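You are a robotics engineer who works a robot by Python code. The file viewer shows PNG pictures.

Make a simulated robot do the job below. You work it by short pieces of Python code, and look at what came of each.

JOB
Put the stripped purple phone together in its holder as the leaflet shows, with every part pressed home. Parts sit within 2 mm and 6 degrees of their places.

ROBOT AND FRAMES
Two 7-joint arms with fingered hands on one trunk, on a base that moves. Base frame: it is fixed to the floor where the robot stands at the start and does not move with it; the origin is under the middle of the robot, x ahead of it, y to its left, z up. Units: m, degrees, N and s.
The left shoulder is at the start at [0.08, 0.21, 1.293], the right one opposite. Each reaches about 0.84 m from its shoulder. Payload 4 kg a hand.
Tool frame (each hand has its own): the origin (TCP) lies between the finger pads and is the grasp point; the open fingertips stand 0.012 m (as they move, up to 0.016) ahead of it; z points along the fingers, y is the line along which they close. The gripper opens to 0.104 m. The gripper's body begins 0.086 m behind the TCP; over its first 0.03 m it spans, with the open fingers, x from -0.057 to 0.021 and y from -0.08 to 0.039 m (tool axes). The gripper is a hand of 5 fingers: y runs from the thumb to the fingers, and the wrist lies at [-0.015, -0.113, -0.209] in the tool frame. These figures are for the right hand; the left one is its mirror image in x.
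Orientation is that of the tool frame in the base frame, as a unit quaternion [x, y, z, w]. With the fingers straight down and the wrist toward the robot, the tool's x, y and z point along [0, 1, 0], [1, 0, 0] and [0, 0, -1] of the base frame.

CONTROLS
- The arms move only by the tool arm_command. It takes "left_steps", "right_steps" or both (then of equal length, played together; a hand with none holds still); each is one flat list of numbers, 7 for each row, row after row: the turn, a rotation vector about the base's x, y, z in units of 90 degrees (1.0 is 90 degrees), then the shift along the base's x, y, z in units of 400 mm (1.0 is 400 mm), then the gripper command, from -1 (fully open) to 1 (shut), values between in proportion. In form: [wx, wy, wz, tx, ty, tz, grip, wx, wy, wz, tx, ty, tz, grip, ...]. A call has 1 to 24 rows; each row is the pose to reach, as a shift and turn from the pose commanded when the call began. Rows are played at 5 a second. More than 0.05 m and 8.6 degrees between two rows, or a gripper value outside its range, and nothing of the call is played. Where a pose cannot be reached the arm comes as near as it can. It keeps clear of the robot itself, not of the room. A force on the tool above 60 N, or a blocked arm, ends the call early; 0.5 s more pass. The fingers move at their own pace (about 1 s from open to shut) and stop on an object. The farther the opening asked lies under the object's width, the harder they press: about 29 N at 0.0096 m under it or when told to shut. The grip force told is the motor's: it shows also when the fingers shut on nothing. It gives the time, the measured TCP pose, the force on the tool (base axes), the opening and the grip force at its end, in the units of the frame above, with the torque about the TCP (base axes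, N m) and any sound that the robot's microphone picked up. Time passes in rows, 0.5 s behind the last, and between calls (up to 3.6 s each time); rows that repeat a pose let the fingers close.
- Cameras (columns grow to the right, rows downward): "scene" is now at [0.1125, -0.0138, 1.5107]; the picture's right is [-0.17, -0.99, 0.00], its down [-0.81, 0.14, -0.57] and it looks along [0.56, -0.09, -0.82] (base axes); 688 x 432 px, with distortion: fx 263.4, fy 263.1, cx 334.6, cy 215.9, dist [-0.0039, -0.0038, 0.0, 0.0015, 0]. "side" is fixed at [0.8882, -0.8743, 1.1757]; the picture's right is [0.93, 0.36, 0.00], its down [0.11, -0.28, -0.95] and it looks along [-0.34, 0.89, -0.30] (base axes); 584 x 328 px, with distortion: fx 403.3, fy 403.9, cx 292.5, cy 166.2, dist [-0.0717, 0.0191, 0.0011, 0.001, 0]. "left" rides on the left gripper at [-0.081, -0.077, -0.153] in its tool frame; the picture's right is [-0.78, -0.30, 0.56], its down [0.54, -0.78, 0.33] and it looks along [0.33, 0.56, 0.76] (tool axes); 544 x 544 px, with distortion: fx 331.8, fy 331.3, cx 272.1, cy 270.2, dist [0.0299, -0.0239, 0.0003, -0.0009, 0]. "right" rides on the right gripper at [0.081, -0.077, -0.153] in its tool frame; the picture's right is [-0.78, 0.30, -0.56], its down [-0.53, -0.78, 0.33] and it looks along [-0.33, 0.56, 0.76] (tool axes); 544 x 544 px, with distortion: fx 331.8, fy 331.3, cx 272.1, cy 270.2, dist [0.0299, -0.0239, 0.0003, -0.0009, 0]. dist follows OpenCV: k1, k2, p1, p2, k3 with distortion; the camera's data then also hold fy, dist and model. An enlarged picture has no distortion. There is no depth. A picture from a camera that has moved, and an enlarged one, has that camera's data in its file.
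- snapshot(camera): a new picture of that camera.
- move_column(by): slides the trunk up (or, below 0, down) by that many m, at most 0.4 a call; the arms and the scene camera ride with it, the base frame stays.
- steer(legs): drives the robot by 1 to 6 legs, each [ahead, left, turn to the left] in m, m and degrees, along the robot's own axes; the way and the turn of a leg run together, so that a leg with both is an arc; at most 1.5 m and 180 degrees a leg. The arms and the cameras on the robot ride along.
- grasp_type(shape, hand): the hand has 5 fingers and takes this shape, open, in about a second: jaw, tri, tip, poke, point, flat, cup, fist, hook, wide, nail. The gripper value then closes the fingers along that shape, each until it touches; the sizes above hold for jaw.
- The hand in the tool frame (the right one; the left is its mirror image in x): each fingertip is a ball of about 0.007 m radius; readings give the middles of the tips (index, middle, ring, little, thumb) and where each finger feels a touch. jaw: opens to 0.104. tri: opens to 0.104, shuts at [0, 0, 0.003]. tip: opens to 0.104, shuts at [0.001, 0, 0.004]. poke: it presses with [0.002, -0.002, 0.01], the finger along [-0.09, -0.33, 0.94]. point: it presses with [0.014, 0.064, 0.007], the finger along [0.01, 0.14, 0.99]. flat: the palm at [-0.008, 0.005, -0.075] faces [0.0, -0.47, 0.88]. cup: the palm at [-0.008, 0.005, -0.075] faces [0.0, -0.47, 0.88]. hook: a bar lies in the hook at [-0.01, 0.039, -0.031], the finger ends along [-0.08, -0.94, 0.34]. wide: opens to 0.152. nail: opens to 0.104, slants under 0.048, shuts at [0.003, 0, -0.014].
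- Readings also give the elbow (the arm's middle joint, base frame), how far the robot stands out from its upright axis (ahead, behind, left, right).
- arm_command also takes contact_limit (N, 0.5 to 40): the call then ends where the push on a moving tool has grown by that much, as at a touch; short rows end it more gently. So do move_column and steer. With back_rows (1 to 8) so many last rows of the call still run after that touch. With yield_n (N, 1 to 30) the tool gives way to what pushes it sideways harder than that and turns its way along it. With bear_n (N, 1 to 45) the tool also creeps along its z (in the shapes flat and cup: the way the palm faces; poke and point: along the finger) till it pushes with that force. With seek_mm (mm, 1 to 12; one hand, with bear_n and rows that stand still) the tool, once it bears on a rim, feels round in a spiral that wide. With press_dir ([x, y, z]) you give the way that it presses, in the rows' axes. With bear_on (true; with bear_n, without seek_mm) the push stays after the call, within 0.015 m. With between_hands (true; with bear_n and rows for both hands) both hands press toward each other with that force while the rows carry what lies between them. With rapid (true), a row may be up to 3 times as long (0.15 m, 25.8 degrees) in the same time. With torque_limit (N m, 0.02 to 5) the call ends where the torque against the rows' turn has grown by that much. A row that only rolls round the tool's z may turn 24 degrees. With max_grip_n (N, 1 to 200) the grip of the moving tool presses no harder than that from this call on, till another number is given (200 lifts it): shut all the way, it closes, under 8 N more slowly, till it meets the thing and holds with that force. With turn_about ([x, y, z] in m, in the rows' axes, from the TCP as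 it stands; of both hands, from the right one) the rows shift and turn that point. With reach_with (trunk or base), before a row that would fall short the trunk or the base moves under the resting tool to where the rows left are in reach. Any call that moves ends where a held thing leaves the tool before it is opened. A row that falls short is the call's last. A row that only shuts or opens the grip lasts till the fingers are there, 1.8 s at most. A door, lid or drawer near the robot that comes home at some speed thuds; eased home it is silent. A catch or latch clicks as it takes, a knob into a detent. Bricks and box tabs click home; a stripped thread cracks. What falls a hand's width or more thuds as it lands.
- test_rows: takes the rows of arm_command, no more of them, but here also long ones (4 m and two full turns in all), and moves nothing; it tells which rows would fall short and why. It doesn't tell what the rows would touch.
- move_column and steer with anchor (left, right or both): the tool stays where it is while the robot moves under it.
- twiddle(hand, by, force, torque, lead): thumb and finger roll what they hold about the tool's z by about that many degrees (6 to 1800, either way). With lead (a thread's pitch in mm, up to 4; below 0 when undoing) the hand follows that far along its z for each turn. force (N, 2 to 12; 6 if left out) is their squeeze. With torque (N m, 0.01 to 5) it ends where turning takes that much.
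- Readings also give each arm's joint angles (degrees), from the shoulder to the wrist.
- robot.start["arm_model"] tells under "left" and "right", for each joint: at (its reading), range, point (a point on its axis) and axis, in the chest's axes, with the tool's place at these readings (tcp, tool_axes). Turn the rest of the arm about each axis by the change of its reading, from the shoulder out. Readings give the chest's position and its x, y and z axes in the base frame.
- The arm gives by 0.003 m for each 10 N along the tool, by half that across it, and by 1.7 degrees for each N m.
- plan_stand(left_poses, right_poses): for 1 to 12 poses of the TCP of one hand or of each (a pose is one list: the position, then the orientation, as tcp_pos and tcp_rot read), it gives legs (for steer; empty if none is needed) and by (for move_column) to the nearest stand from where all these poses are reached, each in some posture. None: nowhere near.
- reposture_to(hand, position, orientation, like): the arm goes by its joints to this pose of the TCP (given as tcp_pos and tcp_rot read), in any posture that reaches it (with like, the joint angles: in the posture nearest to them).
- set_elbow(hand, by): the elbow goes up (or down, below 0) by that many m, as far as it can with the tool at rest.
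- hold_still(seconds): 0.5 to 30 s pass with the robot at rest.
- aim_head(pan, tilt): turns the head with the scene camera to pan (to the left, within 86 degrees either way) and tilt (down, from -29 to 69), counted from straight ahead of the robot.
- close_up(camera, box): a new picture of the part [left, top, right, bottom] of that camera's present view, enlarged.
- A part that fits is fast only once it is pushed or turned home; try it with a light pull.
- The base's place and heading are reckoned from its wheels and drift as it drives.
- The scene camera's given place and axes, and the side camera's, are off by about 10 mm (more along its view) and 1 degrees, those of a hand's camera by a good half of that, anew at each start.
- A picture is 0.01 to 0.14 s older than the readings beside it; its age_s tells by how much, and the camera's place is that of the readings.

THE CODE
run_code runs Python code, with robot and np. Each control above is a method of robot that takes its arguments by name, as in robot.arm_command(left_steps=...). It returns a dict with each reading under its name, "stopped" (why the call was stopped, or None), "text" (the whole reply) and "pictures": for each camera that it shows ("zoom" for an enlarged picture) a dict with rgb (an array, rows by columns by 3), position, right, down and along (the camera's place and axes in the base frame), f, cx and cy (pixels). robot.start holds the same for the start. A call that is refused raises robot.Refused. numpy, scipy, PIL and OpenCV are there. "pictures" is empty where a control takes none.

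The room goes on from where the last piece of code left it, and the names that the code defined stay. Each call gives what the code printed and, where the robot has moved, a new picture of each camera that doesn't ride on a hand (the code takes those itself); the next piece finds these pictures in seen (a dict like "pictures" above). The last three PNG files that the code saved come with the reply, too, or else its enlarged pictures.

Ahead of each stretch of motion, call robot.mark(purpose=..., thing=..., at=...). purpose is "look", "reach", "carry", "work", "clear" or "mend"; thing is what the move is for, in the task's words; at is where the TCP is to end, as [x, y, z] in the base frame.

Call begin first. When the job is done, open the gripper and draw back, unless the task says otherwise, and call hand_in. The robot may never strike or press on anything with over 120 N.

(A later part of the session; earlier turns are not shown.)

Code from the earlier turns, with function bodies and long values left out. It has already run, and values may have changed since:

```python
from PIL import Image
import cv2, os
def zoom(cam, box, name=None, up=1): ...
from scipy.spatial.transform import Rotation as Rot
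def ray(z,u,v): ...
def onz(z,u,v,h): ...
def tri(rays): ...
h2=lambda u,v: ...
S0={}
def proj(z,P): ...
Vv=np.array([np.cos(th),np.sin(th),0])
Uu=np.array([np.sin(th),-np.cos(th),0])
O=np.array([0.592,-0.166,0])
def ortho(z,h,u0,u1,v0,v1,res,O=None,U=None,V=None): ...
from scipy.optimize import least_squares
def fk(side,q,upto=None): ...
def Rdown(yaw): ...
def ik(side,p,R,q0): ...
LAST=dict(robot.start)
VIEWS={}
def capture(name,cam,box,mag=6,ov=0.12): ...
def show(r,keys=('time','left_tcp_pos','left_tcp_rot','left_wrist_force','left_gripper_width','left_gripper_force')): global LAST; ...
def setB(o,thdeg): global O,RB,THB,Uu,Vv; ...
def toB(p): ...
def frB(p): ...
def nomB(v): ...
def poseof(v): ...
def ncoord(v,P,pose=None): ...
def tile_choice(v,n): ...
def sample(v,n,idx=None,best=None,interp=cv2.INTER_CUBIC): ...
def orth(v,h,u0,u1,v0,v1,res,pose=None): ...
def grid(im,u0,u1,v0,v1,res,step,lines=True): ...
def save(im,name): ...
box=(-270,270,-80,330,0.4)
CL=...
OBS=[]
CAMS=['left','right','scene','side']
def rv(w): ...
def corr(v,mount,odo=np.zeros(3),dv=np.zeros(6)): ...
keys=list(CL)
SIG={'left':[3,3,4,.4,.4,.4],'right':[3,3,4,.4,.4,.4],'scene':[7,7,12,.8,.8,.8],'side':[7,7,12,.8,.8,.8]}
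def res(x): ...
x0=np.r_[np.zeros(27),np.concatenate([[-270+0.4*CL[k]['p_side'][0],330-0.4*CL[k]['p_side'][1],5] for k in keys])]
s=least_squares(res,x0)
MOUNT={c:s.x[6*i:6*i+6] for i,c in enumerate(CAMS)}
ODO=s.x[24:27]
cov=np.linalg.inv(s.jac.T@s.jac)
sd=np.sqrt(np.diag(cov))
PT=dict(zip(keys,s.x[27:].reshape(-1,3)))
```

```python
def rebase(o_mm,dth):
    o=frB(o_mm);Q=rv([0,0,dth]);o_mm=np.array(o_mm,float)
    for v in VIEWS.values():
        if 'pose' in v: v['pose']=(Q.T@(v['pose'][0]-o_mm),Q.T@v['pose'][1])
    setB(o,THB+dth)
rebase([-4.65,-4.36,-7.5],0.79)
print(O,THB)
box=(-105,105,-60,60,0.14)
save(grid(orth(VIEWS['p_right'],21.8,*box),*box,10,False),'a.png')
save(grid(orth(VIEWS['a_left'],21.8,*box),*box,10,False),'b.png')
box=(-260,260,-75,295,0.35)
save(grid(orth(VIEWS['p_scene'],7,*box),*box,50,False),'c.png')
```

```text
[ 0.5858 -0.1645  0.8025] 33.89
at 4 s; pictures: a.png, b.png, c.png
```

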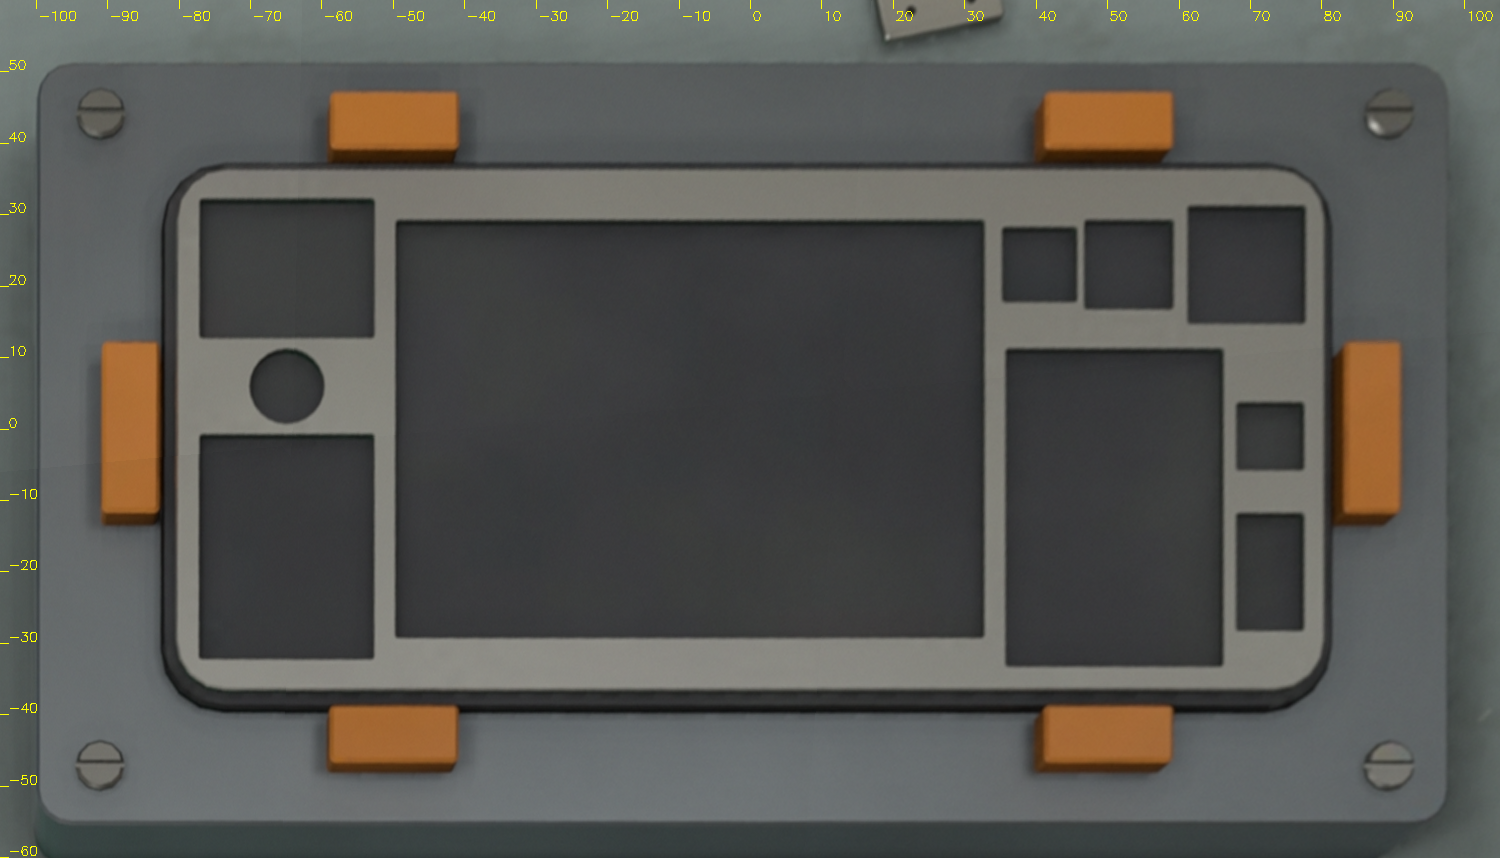

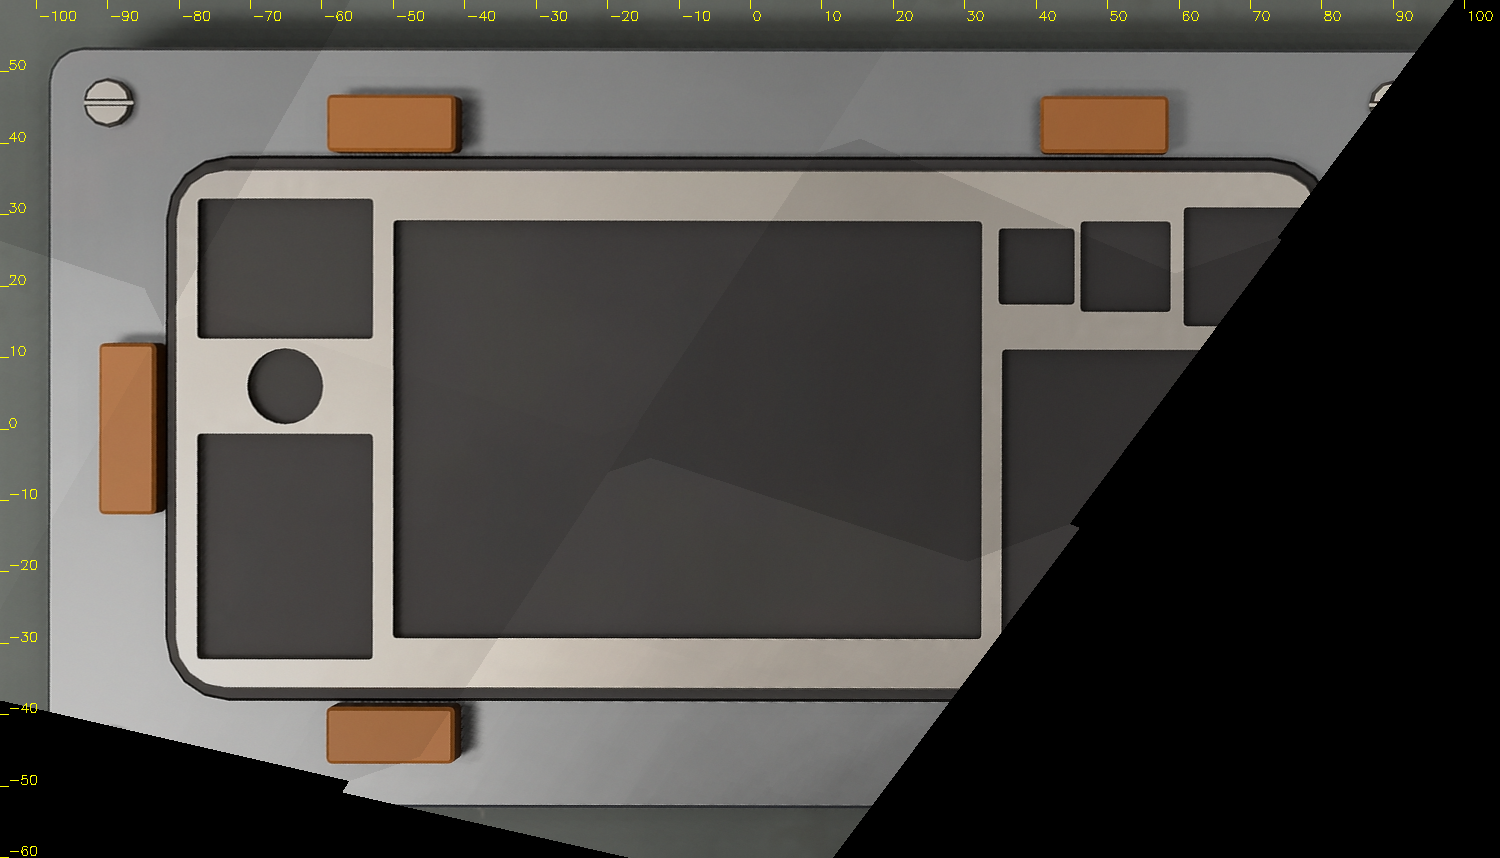

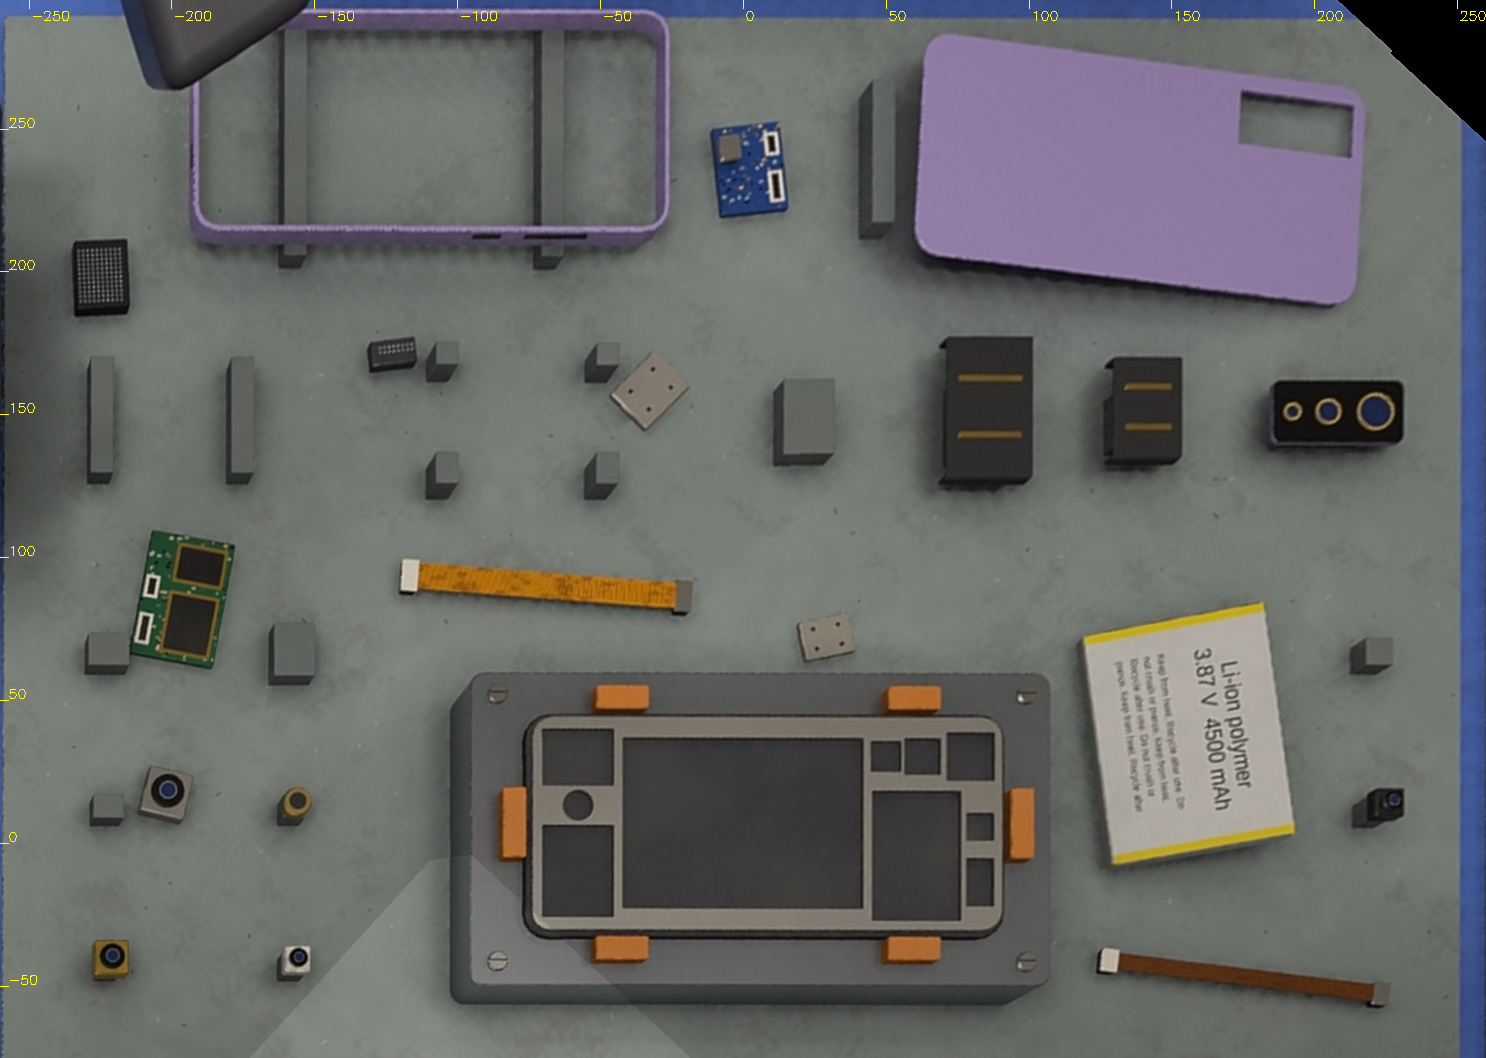

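```python
from scipy.ndimage import gaussian_filter1d
def find_edges(v,pose,P,T,Nin,rng,pol=0,minstr=4.0,prior=0.5,ch=None):
    """P points (n,3), T tangents, Nin inward dirs. pol=+1: inside brighter. returns n_obs, ok, strength"""
    n0=ncoord(v,P,pose);t=ncoord(v,P+T*0.5,pose)-n0;t/=np.linalg.norm(t,axis=1,keepdims=True)
    m=np.stack([-t[:,1],t[:,0]],1);sg=np.sign(np.sum((ncoord(v,P+Nin*0.5,pose)-n0)*m,1));m*=sg[:,None]
    f=v['tiles'][0]['f'];dist=np.mean((P-pose[0])@pose[1][:,2])
    K=int(np.ceil(max(rng/dist*f,1.5)*2));pad=8
    ss=np.arange(-K-pad,K+pad+1)*0.5/f
    idx,best=tile_choice(v,n0);I2=np.repeat(idx[:,None],len(ss),1)
    prof=0
    for a in (-2,-1,0,1,2):
        prof=prof+sample(v,n0[:,None]+ss[None,:,None]*m[:,None]+(a/f)*t[:,None],I2,None)/5
    g=gaussian_filter1d(prof,1.5,axis=1,order=1)*2
    if ch is not None: G=(g@np.array(ch,float))*pol
    elif pol==0: G=np.linalg.norm(g,axis=2)/1.732
    else: G=g.mean(2)*pol
    k=np.arange(-K-pad,K+pad+1);Wt=np.where(abs(k)<=K,1-prior*(k/K)**2,0)
    pk=np.zeros_like(G,bool);pk[:,1:-1]=(G[:,1:-1]>=G[:,:-2])&(G[:,1:-1]>G[:,2:])
    j=np.argmax(np.where(pk,G*Wt,-1),1);j=np.clip(j,1,len(k)-2);r=np.arange(len(P))
    a,b,c=G[r,j-1],G[r,j],G[r,j+1];den=a-2*b+c;off=np.where(den<-1e-6,0.5*(a-c)/np.where(den<-1e-6,den,-1),0)
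    ok=(b>minstr)&(best>3+0.5*K*0.5)&(abs(k[j])<=K)&pk[r,j]
    return n0+((k[j]+off)*0.5/f)[:,None]*m,m,ok,b
def rect_pts(L,W,z=0,step=1.0,mar=1.0,sides='lrbt'):
    """points round a rectangle centred at 0: returns P,T,Nin"""
    P=[];T=[];N=[]
    for s_ in sides:
        l=(W if s_ in 'lr' else L)/2-mar
        ts=np.linspace(-l,l,max(2,int(2*l/step)+1))
        for t in ts:
            if s_=='l':P.append([-L/2,t,z]);T.append([0,1,0]);N.append([1,0,0])
            if s_=='r':P.append([L/2,t,z]);T.append([0,1,0]);N.append([-1,0,0])
            if s_=='b':P.append([t,-W/2,z]);T.append([1,0,0]);N.append([0,1,0])
            if s_=='t':P.append([t,W/2,z]);T.append([1,0,0]);N.append([0,-1,0])
    return np.array(P,float),np.array(T,float),np.array(N,float)
def circ_pts(D,z=0,n=36):
    a=np.linspace(0,2*np.pi,n,endpoint=False);c,s_=np.cos(a),np.sin(a)
    return np.stack([D/2*c,D/2*s_,z+0*c],1),np.stack([-s_,c,0*c],1),np.stack([-c,-s_,0*c],1)
# static features: name: [u,v,z,yaw,L,W], polarity, kind, margin
ST={'speaker':[-64.9,22.5,21.8,0,24.4,19.4],'motor':[-65,6,21.8,0,10.4,10.4],'sub':[-64.9,-16.4,21.8,0,24.4,31.4],'battery':[-8.6,0,21.8,0,82.4,58.4],
'cam3':[40.3,22.9,21.8,0,10.4,10.4],'cam2':[52.8,22.9,21.8,0,12.4,12.4],'cam1':[69.3,22.9,21.8,0,16.4,16.4],'main':[50.8,-11,21.8,0,30.4,44.4],'front':[72.8,-1,21.8,0,9.4,9.4],'ear':[72.8,-20,21.8,0,9.4,16.4],
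'rim':[0,0,21.8,0,160.8,72.7]}
def st_pts(k,par=None,step=1.5):
    u,v_,z,yw,L,W=ST[k][:6]
    if k=='motor':P,T,N=circ_pts(L)
    else:P,T,N=rect_pts(L,W,0,step*(2 if L>50 else 1),9 if k=='rim' else 1.0)
    return P/[L,W,1],T,N
def st_world(Pn,par):
    Q=rv([0,0,par[3]]);return (Pn*[par[4],par[5],1])@Q.T+par[:3]
def applyd(pose,d,c=np.zeros(3)):
    Q=rv(d[3:]);return (Q@(pose[0]-c)+c+d[:3],Q@pose[1])
def overlay(v,pose,polys,center,half,name=None,size=1000,pts=None):
    """view-space crop round 3D point center, +-half mm"""
    nc=ncoord(v,np.array(center,float),pose);d=(np.array(center)-pose[0])@pose[1][:,2];sc=size/2/(half/d)
    xs=(np.arange(size)-size/2)/sc
    n=np.stack(np.meshgrid(xs+nc[0],xs+nc[1]),-1)
    im=np.clip(sample(v,n),0,255);im=(255*(im/255)**0.75).astype(np.uint8)
    for P,col in polys:
        q=(ncoord(v,P,pose)-nc)*sc+size/2
        cv2.polylines(im,[np.round(q*16).astype(np.int32)],False,col,1,cv2.LINE_AA,4)
    if pts is not None:
        for q in (pts-nc)*sc+size/2: cv2.circle(im,tuple(int(a) for a in np.round(q*16)),24,(255,0,0),-1,cv2.LINE_AA,4)
    v['last_ov']=(nc,sc,size)
    if name: save(im,name)
    return im
names=list(VIEWS)
for rng in (1.0,0.5):
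    EO=[]
    for vn in names:
        v=VIEWS[vn]
        for k in ST:
            Pn,T,N=st_pts(k);P=st_world(Pn,np.array(ST[k]))
            n,m,ok,b=find_edges(v,v['pose'],P,T,N,rng,1 if k=='rim' else -1,6)
            if ok.sum()>3: EO.append((vn,k,Pn[ok],n[ok],m[ok]))
    sk=list(ST)
    def unpack(x):
        M={c:x[6*i:6*i+6] for i,c in enumerate(CAMS)};odo=x[24:27];g=x[27:33];i=33
        dv={n:x[i+6*j:i+6*j+6] for j,n in enumerate(names)};i+=6*len(names)
        S={k:np.array([x[i+4*j],x[i+4*j+1],21.8,0,x[i+4*j+2],x[i+4*j+3]]) for j,k in enumerate(sk)};i+=4*len(sk)
        P=dict(zip(keys,x[i:].reshape(-1,3)))
        ps={n:applyd(corr(VIEWS[n],M[VIEWS[n]['cam']],odo,dv[n]),g) for n in names}
        return M,odo,g,dv,S,P,ps
    def res(x):
        M,odo,g,dv,S,P,ps=unpack(x)
        r=[np.sum((ncoord(None,st_world(Pn,S[k]),ps[vn])-n)*m,1)*VIEWS[vn]['tiles'][0]['f']/0.6 for vn,k,Pn,n,m in EO]
        r=np.concatenate(r);r=np.sign(r)*np.sqrt(np.log1p(r*r))
        r2=[(ncoord(None,P[k],ps[vn])-n)*np.linalg.norm(P[k]-ps[vn][0])/0.25 for k,vn,n in OBS]
        return np.r_[r,np.concatenate(r2),np.concatenate([M[c]/SIG[c] for c in CAMS]),odo/[8,8,.6],np.concatenate([dv[n]/[.5,.5,.5,.08,.08,.08] for n in names]),S['rim'][:2]*1000,g[3:5]/0.05]
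    if rng==1.0:
        x0=np.r_[np.concatenate([MOUNT[c] for c in CAMS]),ODO,np.zeros(6+6*len(names)),np.concatenate([[ST[k][0],ST[k][1],ST[k][4],ST[k][5]] for k in sk]),np.concatenate([PT[k]+[4.65,4.36,7.5] for k in keys])]
    s=least_squares(res,x0,max_nfev=25,x_scale='jac');x0=s.x
    M,odo,g,dv,S,P,ps=unpack(s.x)
    for n in names: VIEWS[n]['pose']=ps[n]
    for k in sk: ST[k]=list(S[k])
    ne=sum(len(e[2]) for e in EO);print(ne,np.median(abs(s.fun[:ne]))*0.6,np.sqrt(np.mean(s.fun[ne:ne+2*len(OBS)]**2))*.25)
print(M,odo,g);print(dv)
for k in sk: print(k,np.array(ST[k]))
for k in keys: print(k,P[k])
```

```text
3018 0.09568977512150899 0.14399816318705586
3086 0.09182761417991674 0.1442242493271441
{'left': array([ 1.0527,  0.2877,  2.7582, -0.0023,  0.0178,  0.3921]), 'right': array([ 0.5419, -1.3774, -6.7002, -0.2557, -0.2283,  0.1964]), 'scene': array([11.1578,  8.6181, 14.3276, -0.5436,  0.0888, -0.103 ]), 'side': array([ 6.937 , -0.2723,  9.7668,  0.1356, -0.3703, -1.0899])} [-3.8459 -0.5986  0.4279] [-0.5145  1.589  -0.4119 -0.0094 -0.0254  0.0516]
{'p_scene': array([-0.0382, -0.0692, -0.3025,  0.0113, -0.0863,  0.0635]), 'p_side': array([-0.0082,  0.0382, -0.0038,  0.0093, -0.0008,  0.0068]), 'p_left': array([ 0.0728,  0.0625,  0.0739,  0.0411,  0.0261, -0.0422]), 'p_right': array([-0.0496,  0.0043,  0.1008, -0.0038,  0.0127, -0.0086]), 'a_scene': array([ 0.0468,  0.0471,  0.2572, -0.0618,  0.0661, -0.0632]), 'a_left': array([-0.0236, -0.083 , -0.1256, -0.0261, -0.0359,  0.0301])}
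speaker [-64.7271  22.4338  21.8      0.      24.5123  19.5776]
motor [-64.7249   5.9869  21.8      0.      10.4704  10.5441]
sub [-64.7434 -16.4336  21.8      0.      24.5247  31.5372]
battery [-8.4703  0.0168 21.8     0.     82.2838 58.4505]
cam3 [40.3163 22.9468 21.8     0.     10.5773 10.6051]
cam2 [52.7818 22.9537 21.8     0.     12.573  12.6207]
cam1 [69.1727 22.9696 21.8     0.     16.4999 16.5766]
main [ 50.7534 -10.907   21.8      0.      30.4627  44.4445]
front [72.4692 -0.9577 21.8     0.      9.5279  9.5648]
ear [ 72.4685 -19.8862  21.8      0.       9.5173  16.509 ]
rim [ -0.       0.      21.8      0.     159.9874  72.3664]
scrTL [-90.6393  45.7637  18.6987]
scrTR [90.4253 45.7804 18.3829]
scrBL [-90.6375 -45.6904  18.6655]
scrBR [ 90.5193 -45.634   18.7327]
hole [-64.677    6.0558  21.7274]
motor [-156.3968   13.0018    9.9826]
shS [32.4134 75.2356  1.2281]
shB [-29.524  162.1456   1.2901]
plug [-114.677    95.7401    2.9292]
subc [ 13.8281 233.0366   2.182 ]
stripe [ 82.7376 139.5124  11.6182]
lens [218.0824 149.2002   9.4405]
blk [222.1513  12.8399  12.1942]
main [-200.1759   18.7054    6.0031]
bh [174.3499 263.7405   5.5387]
at 4 s; pictures: none, as the robot has not moved
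```

```python
def rescale(k):
    c=np.array([0,0,21.8])
    for v in VIEWS.values(): v['pose']=((v['pose'][0]-c)*k+c,v['pose'][1])
    for n in ST:
        for i in (0,1,4,5): ST[n][i]*=k
rescale(1/0.996)
capture('a_side','side',[275,135,345,185])
VIEWS['a_side']['pose']=VIEWS['p_side']['pose']
capture('a_left2','left',[110,380,270,520],mag=3)
VIEWS['a_left2']['pose']=VIEWS['a_left']['pose']
capture('a_side2','side',[270,40,370,120],mag=4)
VIEWS['a_side2']['pose']=VIEWS['p_side']['pose']
v0=dict(name='p_left0',cam='left',tiles=[dict(S0['left'])],pose=VIEWS['p_left']['pose'])
overlay(VIEWS['a_side'],VIEWS['a_side']['pose'],[],[-300,170,30],110,'a.png')
overlay(VIEWS['a_left2'],VIEWS['a_left2']['pose'],[],[-290,120,30],110,'b.png')
overlay(VIEWS['p_left'],VIEWS['p_left']['pose'],[],[-260,170,30],110,'c.png');
```

```text
at 4 s; pictures: a.png, b.png, c.png
```

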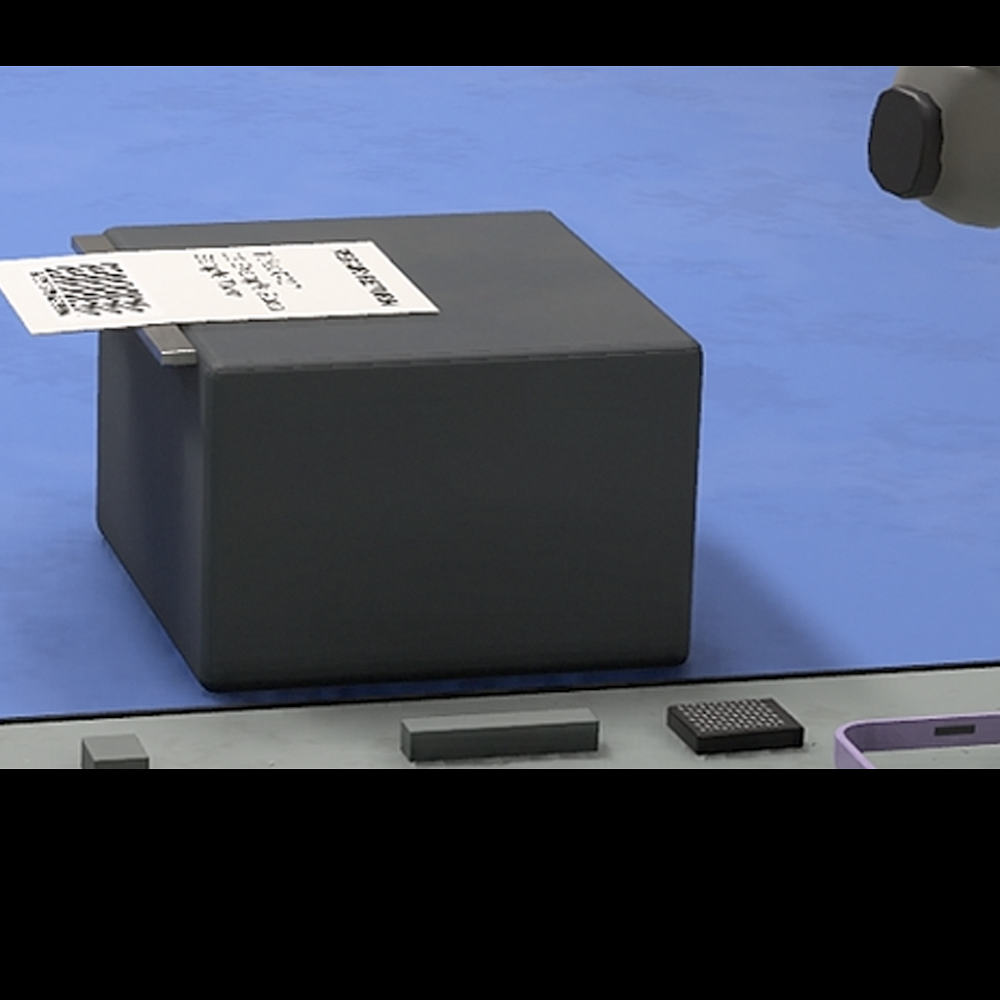

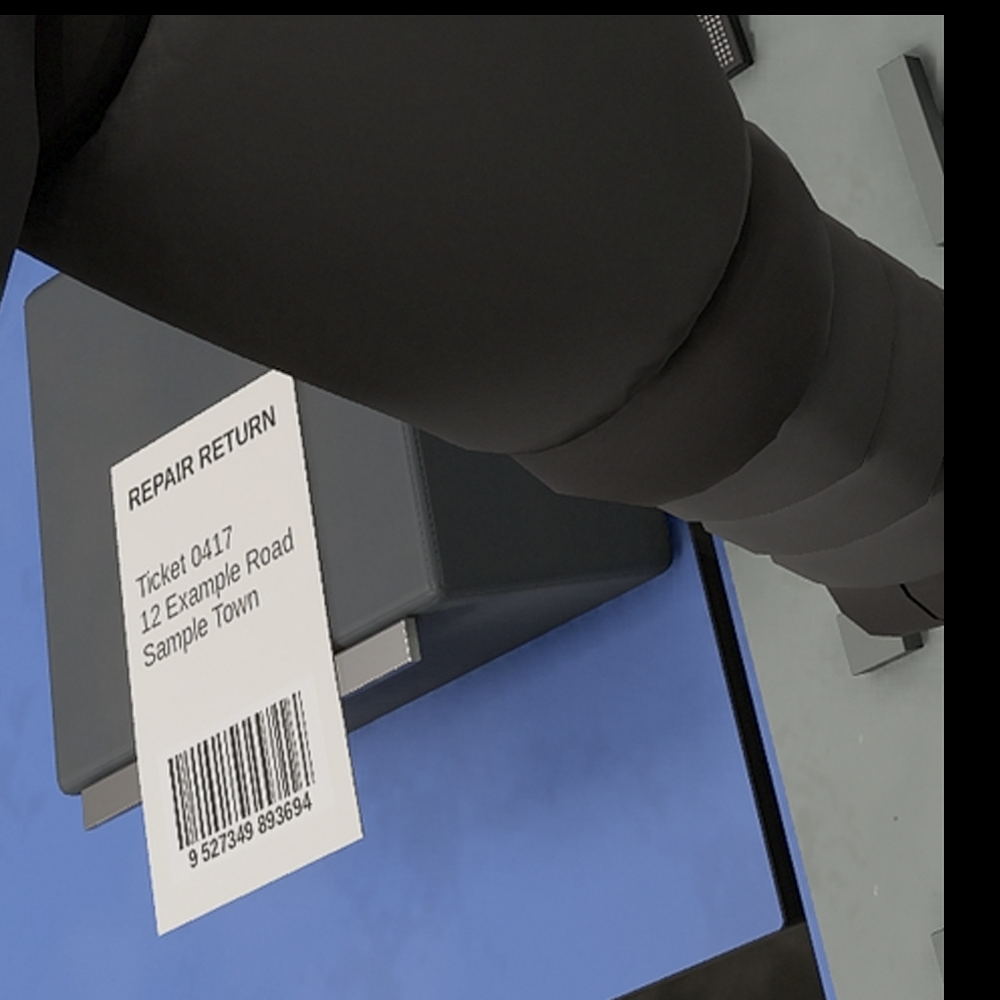

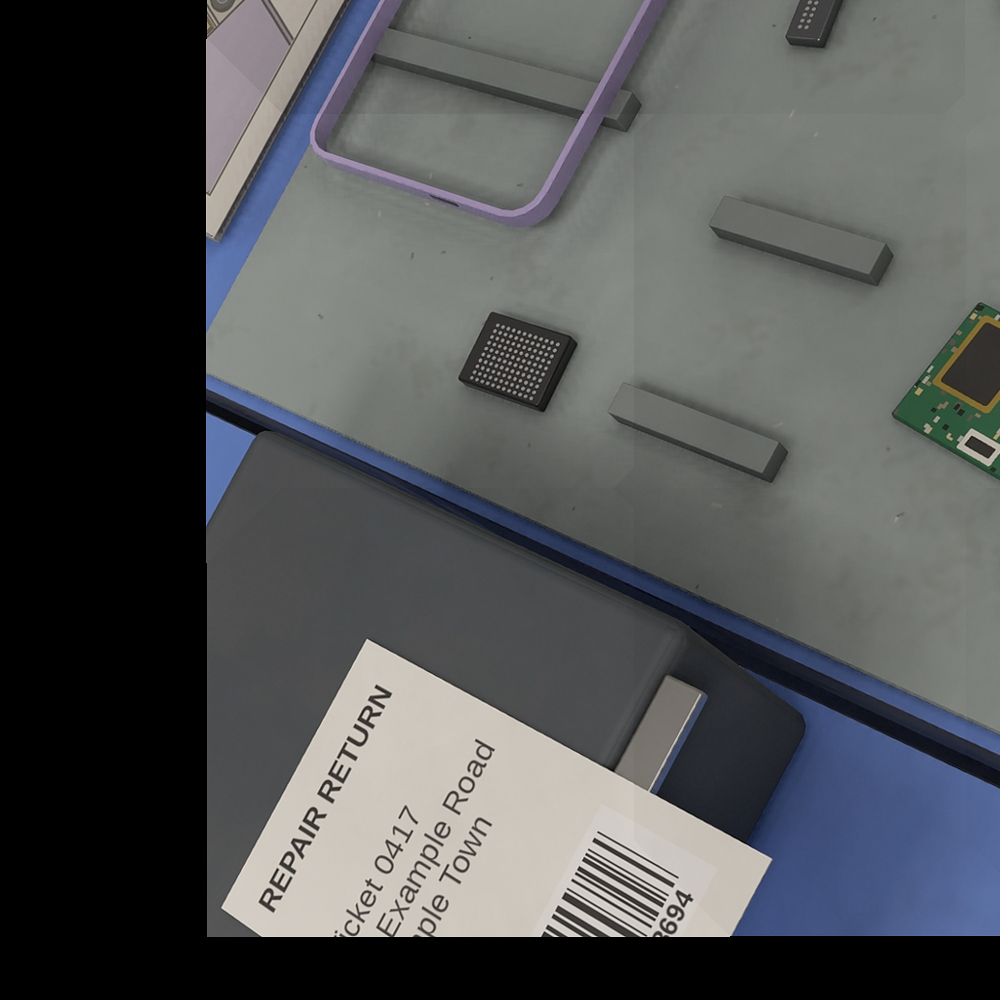

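```python
def ovray(v,x,y):
    nc,sc,size=v['last_ov'];n=np.array([(x-size/2)/sc+nc[0],(y-size/2)/sc+nc[1],1]);d=v['pose'][1]@n
    return v['pose'][0],d/np.linalg.norm(d)
V=VIEWS
print(tri([ovray(V['a_side'],210,370),ovray(V['a_left2'],438,595),ovray(V['p_left'],685,630)]))
print(tri([ovray(V['a_side'],701,348),ovray(V['p_left'],263,432)]))
print(tri([ovray(V['a_side'],205,690),ovray(V['p_left'],803,722),ovray(V['a_left2'],670,565)]))
ims=[]
for c,hf in (([-224,197,3],20),([-122,170,3],14)):
    row=[overlay(V[n],V[n]['pose'],[],c,hf,None,450) for n in ('p_left','p_side','p_scene')]
    ims.append(np.hstack(row))
save(np.vstack(ims),'a.png')
overlay(V['a_side2'],V['a_side2']['pose'],[],toB(LAST['left_tcp_pos'])+[0,0,40],90,'b.png');
print(toB(LAST['left_tcp_pos']))
```

```text
(array([-272.4992,   98.2135,   70.9587]), [np.float64(0.39192948572172637), np.float64(0.00909971607338722), np.float64(0.40070867549460437)])
(array([-272.4219,  205.4133,   70.7668]), [np.float64(0.15103647302561143), np.float64(0.15103647302556664)])
(array([-272.8098,   98.4605,   -0.2879]), [np.float64(0.44984467550327994), np.float64(0.5789609310876415), np.float64(0.1746839054865429)])
[-35.5313  92.5228 244.2   ]
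at 4 s; pictures: a.png, b.png
```

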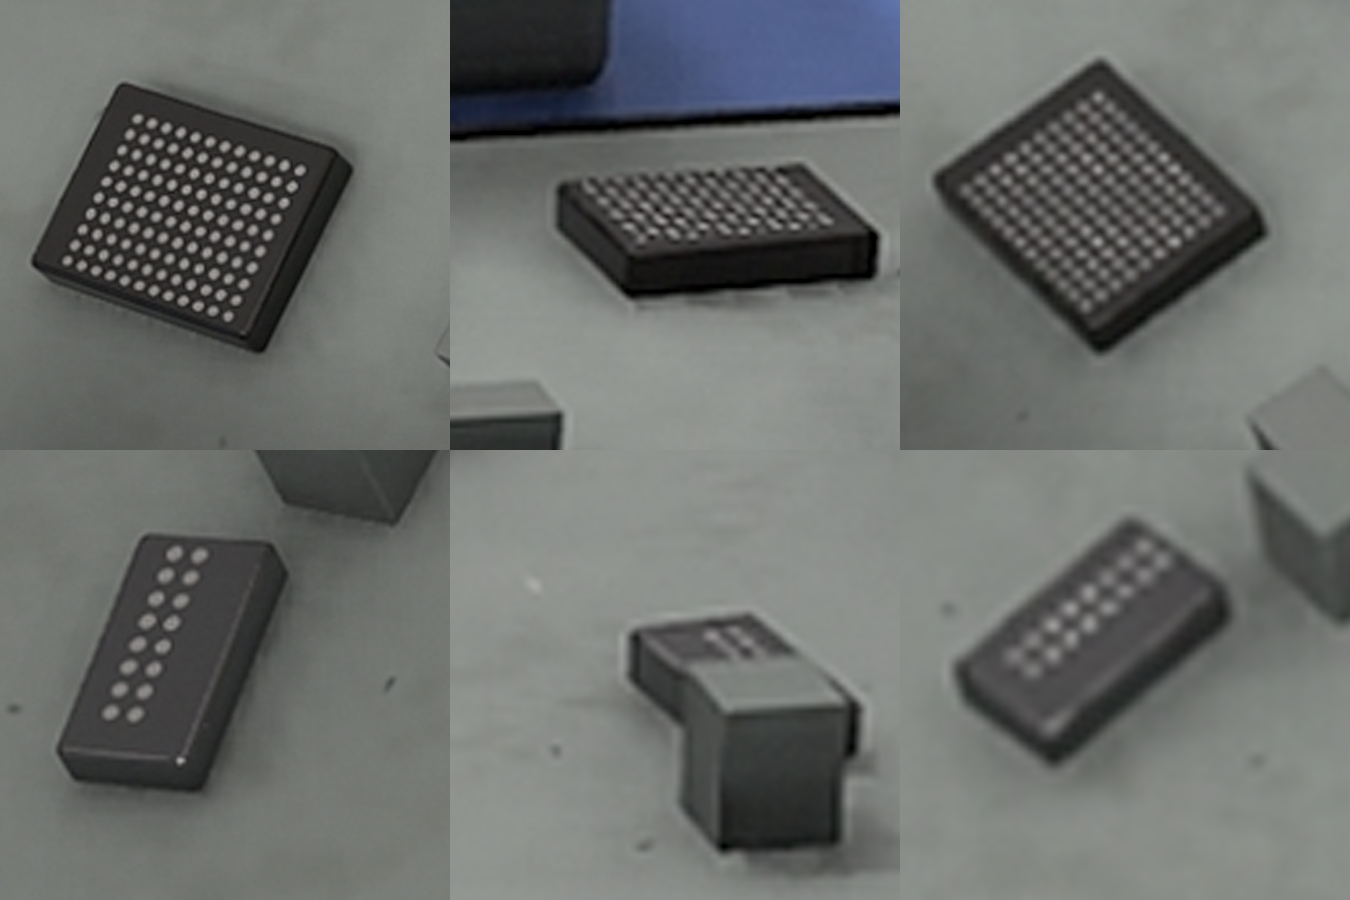

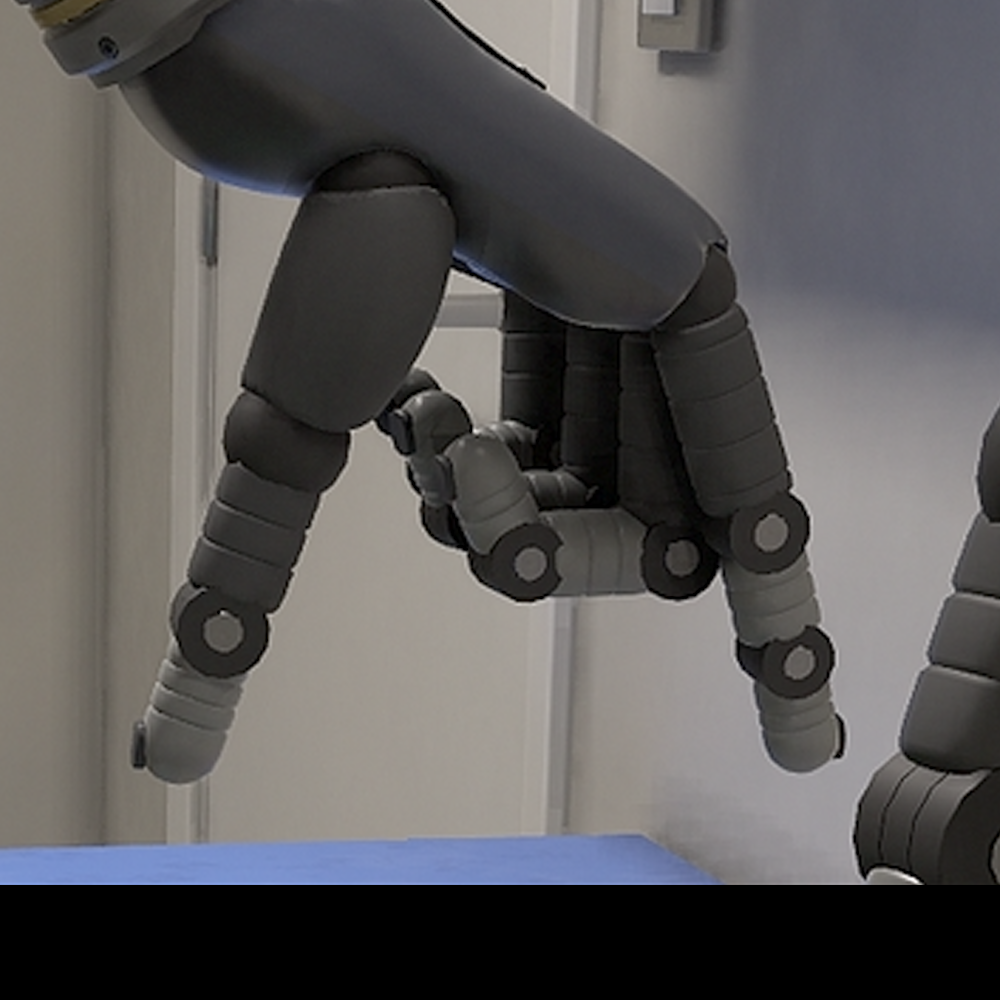

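```python
from scipy.spatial.transform import Slerp
R0=np.diag([-1.,1,-1])
def Rt(yaw,lean=0,pitch=0): return rv([0,0,yaw])@rv([0,lean,0])@rv([pitch,0,0])@R0
# model frame M <- B
_p,_R=corr(V['a_left'],M['left']); MOUNT=dict(M)
QG=rv(g[3:]); TG=V['a_left']['pose'][0]-QG@_p; print('TG',TG)
def tcpM(r=None):
    r=r or LAST
    return QG@toB(r['left_tcp_pos'])+TG, QG@RB.T@Rot.from_quat(r['left_tcp_rot']).as_matrix()
def baseof(pM): return frB(QG.T@(np.asarray(pM,float)-TG))
def angs(R):
    e=Rot.from_matrix(R@R0.T).as_euler('ZYX',degrees=True);return e
def gv(w): return float(np.clip(1-2*w/104.,-1,1))
GRIP=-1.0
CMD=tcpM()
def rows_of(poses,ref):
    out=[]
    for p,R,g_ in poses:
        w=RB@QG.T@Rot.from_matrix(R@ref[1].T).as_rotvec(degrees=True)/90
        t=RB@QG.T@(np.asarray(p,float)-ref[0])/400
        out+=list(w)+list(t)+[g_]
    return [float(a) for a in out]
def brief(r):
    p,R=tcpM(r);F=RB.T@np.array(r['left_wrist_force']);ft=np.array(r['left_fingertips'])*1000
    print('t=%.1f'%r['time'],'stop:',r['stopped'],'| tcp',np.round(p,2),'ang',np.round(angs(R),2),'F',np.round(F,1),'w %.1f gf %.1f'%(r['left_gripper_width']*1000,r['left_gripper_force']),'idx',ft[0],'th',ft[4])
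    for l in r['text'].split('\n'):
        if not l.startswith(('time','left_tcp','left_wrist','left_moment','left_gripper','left_shape','left_fingertips','left_joint','left_elbow','right_','trunk travel','robot x','stands out','chest','head pan')): print('   >',l)
LOG=[]
def play(poses,**kw):
    global CMD,GRIP,LAST
    r=robot.arm_command(left_steps=rows_of(poses,CMD),**kw);LAST=r
    GRIP=poses[-1][2]
    if r['stopped'] or 'bear_n' in kw: CMD=tcpM(r)
    else: CMD=(np.array(poses[-1][0],float),poses[-1][1])
    LOG.append((CMD,{k:x for k,x in r.items() if k!='pictures'},kw))
    brief(r);return r
def sm(s,a=0,b=1):
    s=np.clip((np.asarray(s,float)-a)/(b-a),0,1);return 0.5-0.5*np.cos(np.pi*s)
def slerp(Ra,Rb,s): return Rot.from_rotvec(Rot.from_matrix(Rb@Ra.T).as_rotvec()*s).as_matrix()@Ra
def arch(p1,R1,g1=None,zc=None,a=0,b=1,up=0.4,dn=0.55,step=38,rstep=8,gs=(0.1,0.8),start=None,nmin=3):
    p0,Ra=start or CMD;p1=np.array(p1,float);g0=GRIP;g1=g0 if g1 is None else g1
    for n in range(nmin,25):
        s=np.arange(n+1)/n;e=sm(s,a,b);P=p0+(p1-p0)*e[:,None]
        if zc is None: P[:,2]=p0[2]+(p1[2]-p0[2])*sm(s)
        else: P[:,2]=p0[2]+(zc-p0[2])*sm(s,0,up)+(p1[2]-zc)*sm(s,dn,1)
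        ang=np.linalg.norm(Rot.from_matrix(R1@Ra.T).as_rotvec(degrees=True))
        if np.linalg.norm(np.diff(P,axis=0),axis=1).max()<=step and (np.diff(e)*ang).max()<=rstep: break
    return [(P[i],slerp(Ra,R1,e[i]),float(g0+(g1-g0)*np.clip((s[i]-gs[0])/(gs[1]-gs[0]),0,1))) for i in range(1,n+1)]
def mark(purpose,thing,p): robot.mark(purpose=purpose,thing=thing,at=[round(float(a),4) for a in baseof(p)])
def test(poses): print(robot.test_rows(left_steps=rows_of(poses,CMD))['text'])
print(CMD[0],angs(CMD[1]))
ps_=arch([-222.5,197,45],Rt(0.5,6),gv(34),b=0.85);test(ps_);print(len(ps_))
mark('reach','loudspeaker',[-222.5,197,45])
r=play(ps_)
s=robot.snapshot(camera='left')['pictures']['left']
Image.fromarray(s['rgb']).resize((1088,1088),Image.LANCZOS).save('a.png')
z=zoom('side',[290,120,390,200],'b.png',2)
```

```text
TG [-0.3579  1.5771  0.9525]
[-36.0807  94.1078 245.1216] [-0.6573  0.176  -0.1181]
every row is in reach
left fingertips at the last pose, as now bent (base frame): [[0.671, 0.161, 0.844], [0.618, 0.13, 0.892], [0.606, 0.141, 0.9], [0.598, 0.149, 0.906], [0.574, 0.095, 0.844]]
14
t=8.3 stop: None | tcp [-224.41  197.15   43.12] ang [ 0.24  5.92 -0.31] F [ 0.   1.1 -0.7] w 33.9 gf 0.1 idx [ -1.3  24.3 -13.9] th [ -1.2 -24.7 -16.1]
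   > left joints allow a turn about the tool's z of: [100.0, -130.0]
at 8 s; pictures: scene, side, a.png, b.png
```

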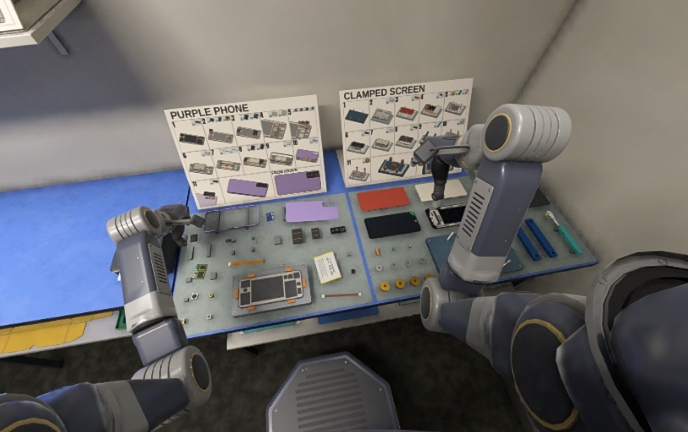

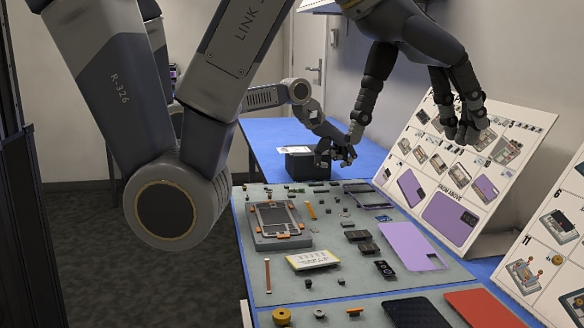

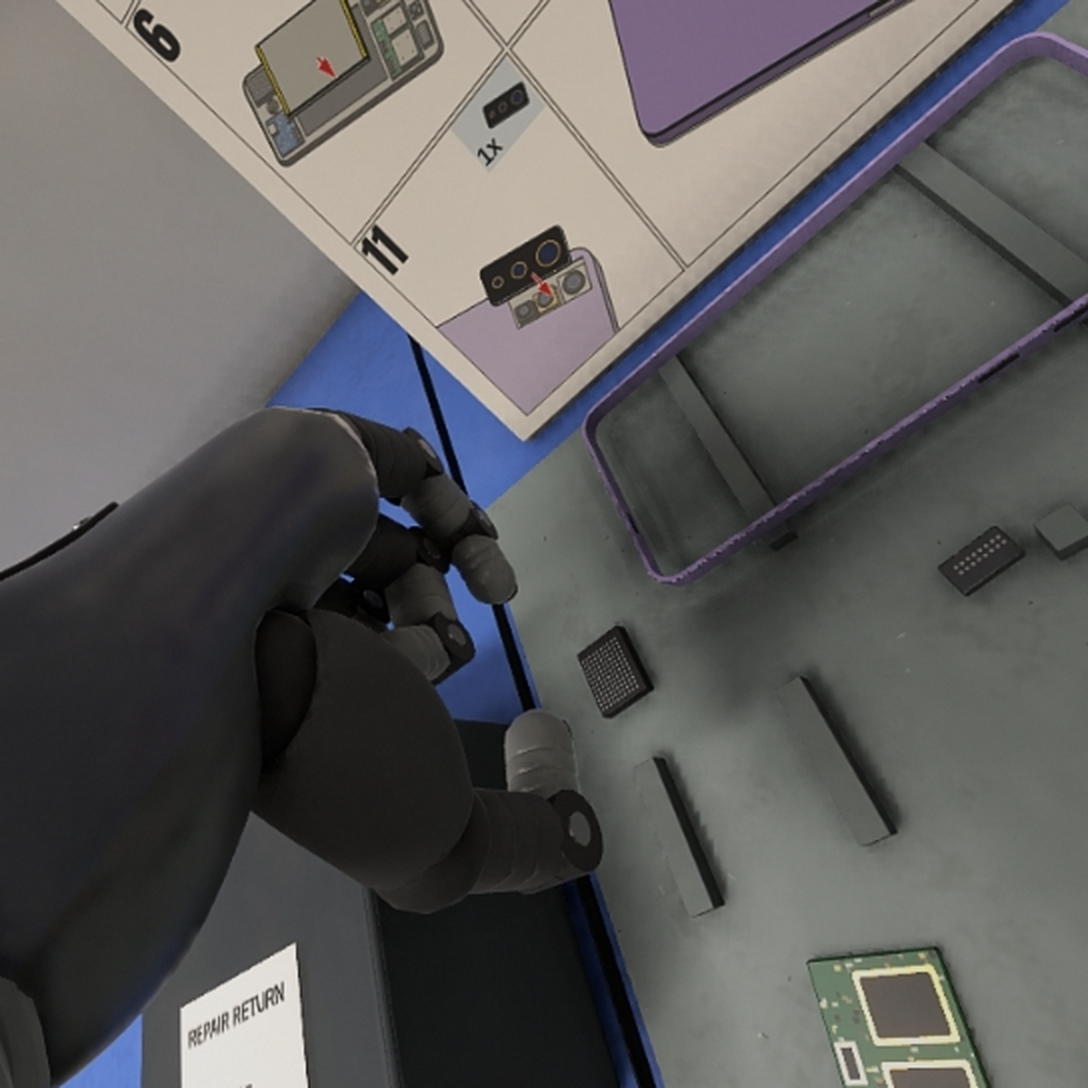

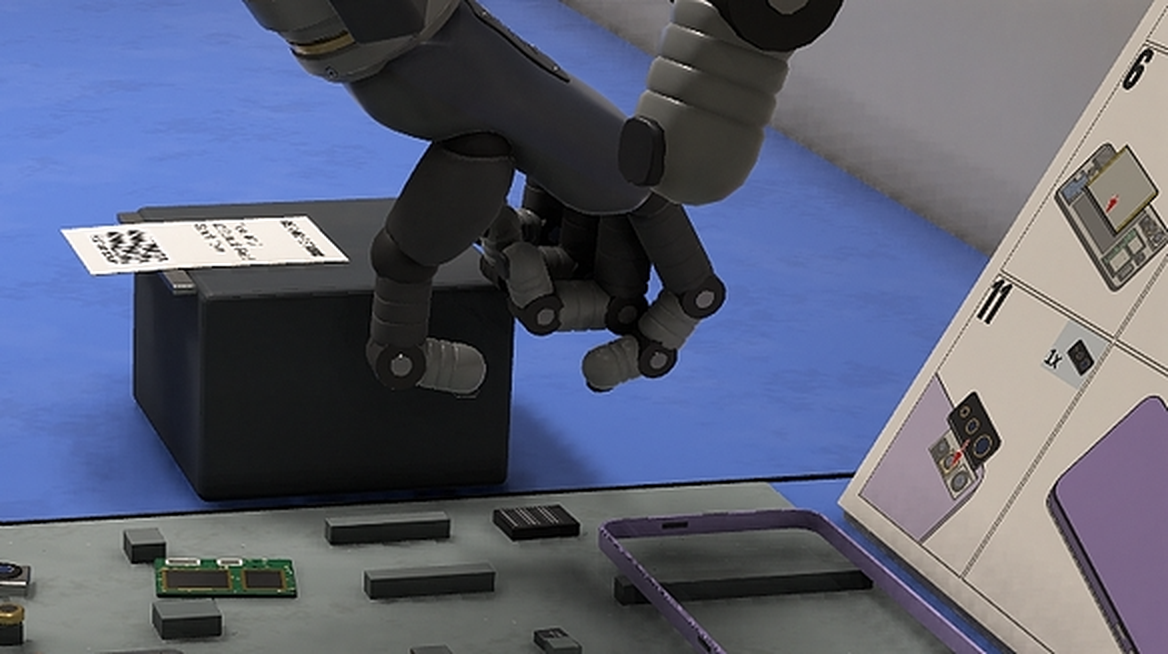

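```python
def snapview(name,cam,box,mag=6):
    v=capture(name,cam,box,mag)
    if cam=='side': v['pose']=V['p_side']['pose']
    else:
        p,R=corr(v,MOUNT[cam]);v['pose']=(QG@p+TG,QG@R)
    return v
snapview('b_side','side',[285,135,375,187])
snapview('b_left','left',[215,230,544,544])
p,R=tcpM()
ft=np.array(LAST['left_fingertips'])*1000
tips=p+ft@R.T;print(tips)
def circ3(c,r,a=(0,1,0),b=(0,0,1)):
    t=np.linspace(0,2*np.pi,40)[:,None];return np.array(c)+r*(np.cos(t)*np.array(a)+np.sin(t)*np.array(b))
def ball(v,c,r=7):
    d=np.array(c)-v['pose'][0];d/=np.linalg.norm(d);a=np.cross(d,[0,0,1]);a/=np.linalg.norm(a);return circ3(c,r,a,np.cross(d,a))
for nm,f in (('b_side','a.png'),('b_left','b.png')):
    v=V[nm];overlay(v,v['pose'],[(ball(v,tips[i]),(0,255,0)) for i in (0,4)]+[(ball(v,p,.5),(255,0,0))],p+[0,0,15],55,f,1200)
```

```text
[[-221.7971  221.5404   56.683 ]
 [-228.2746  194.6874   90.0853]
 [-243.6585  190.1695  100.5532]
 [-253.5722  188.5651  108.6275]
 [-221.4347  172.5541   59.1437]]
at 8 s; pictures: a.png, b.png
```

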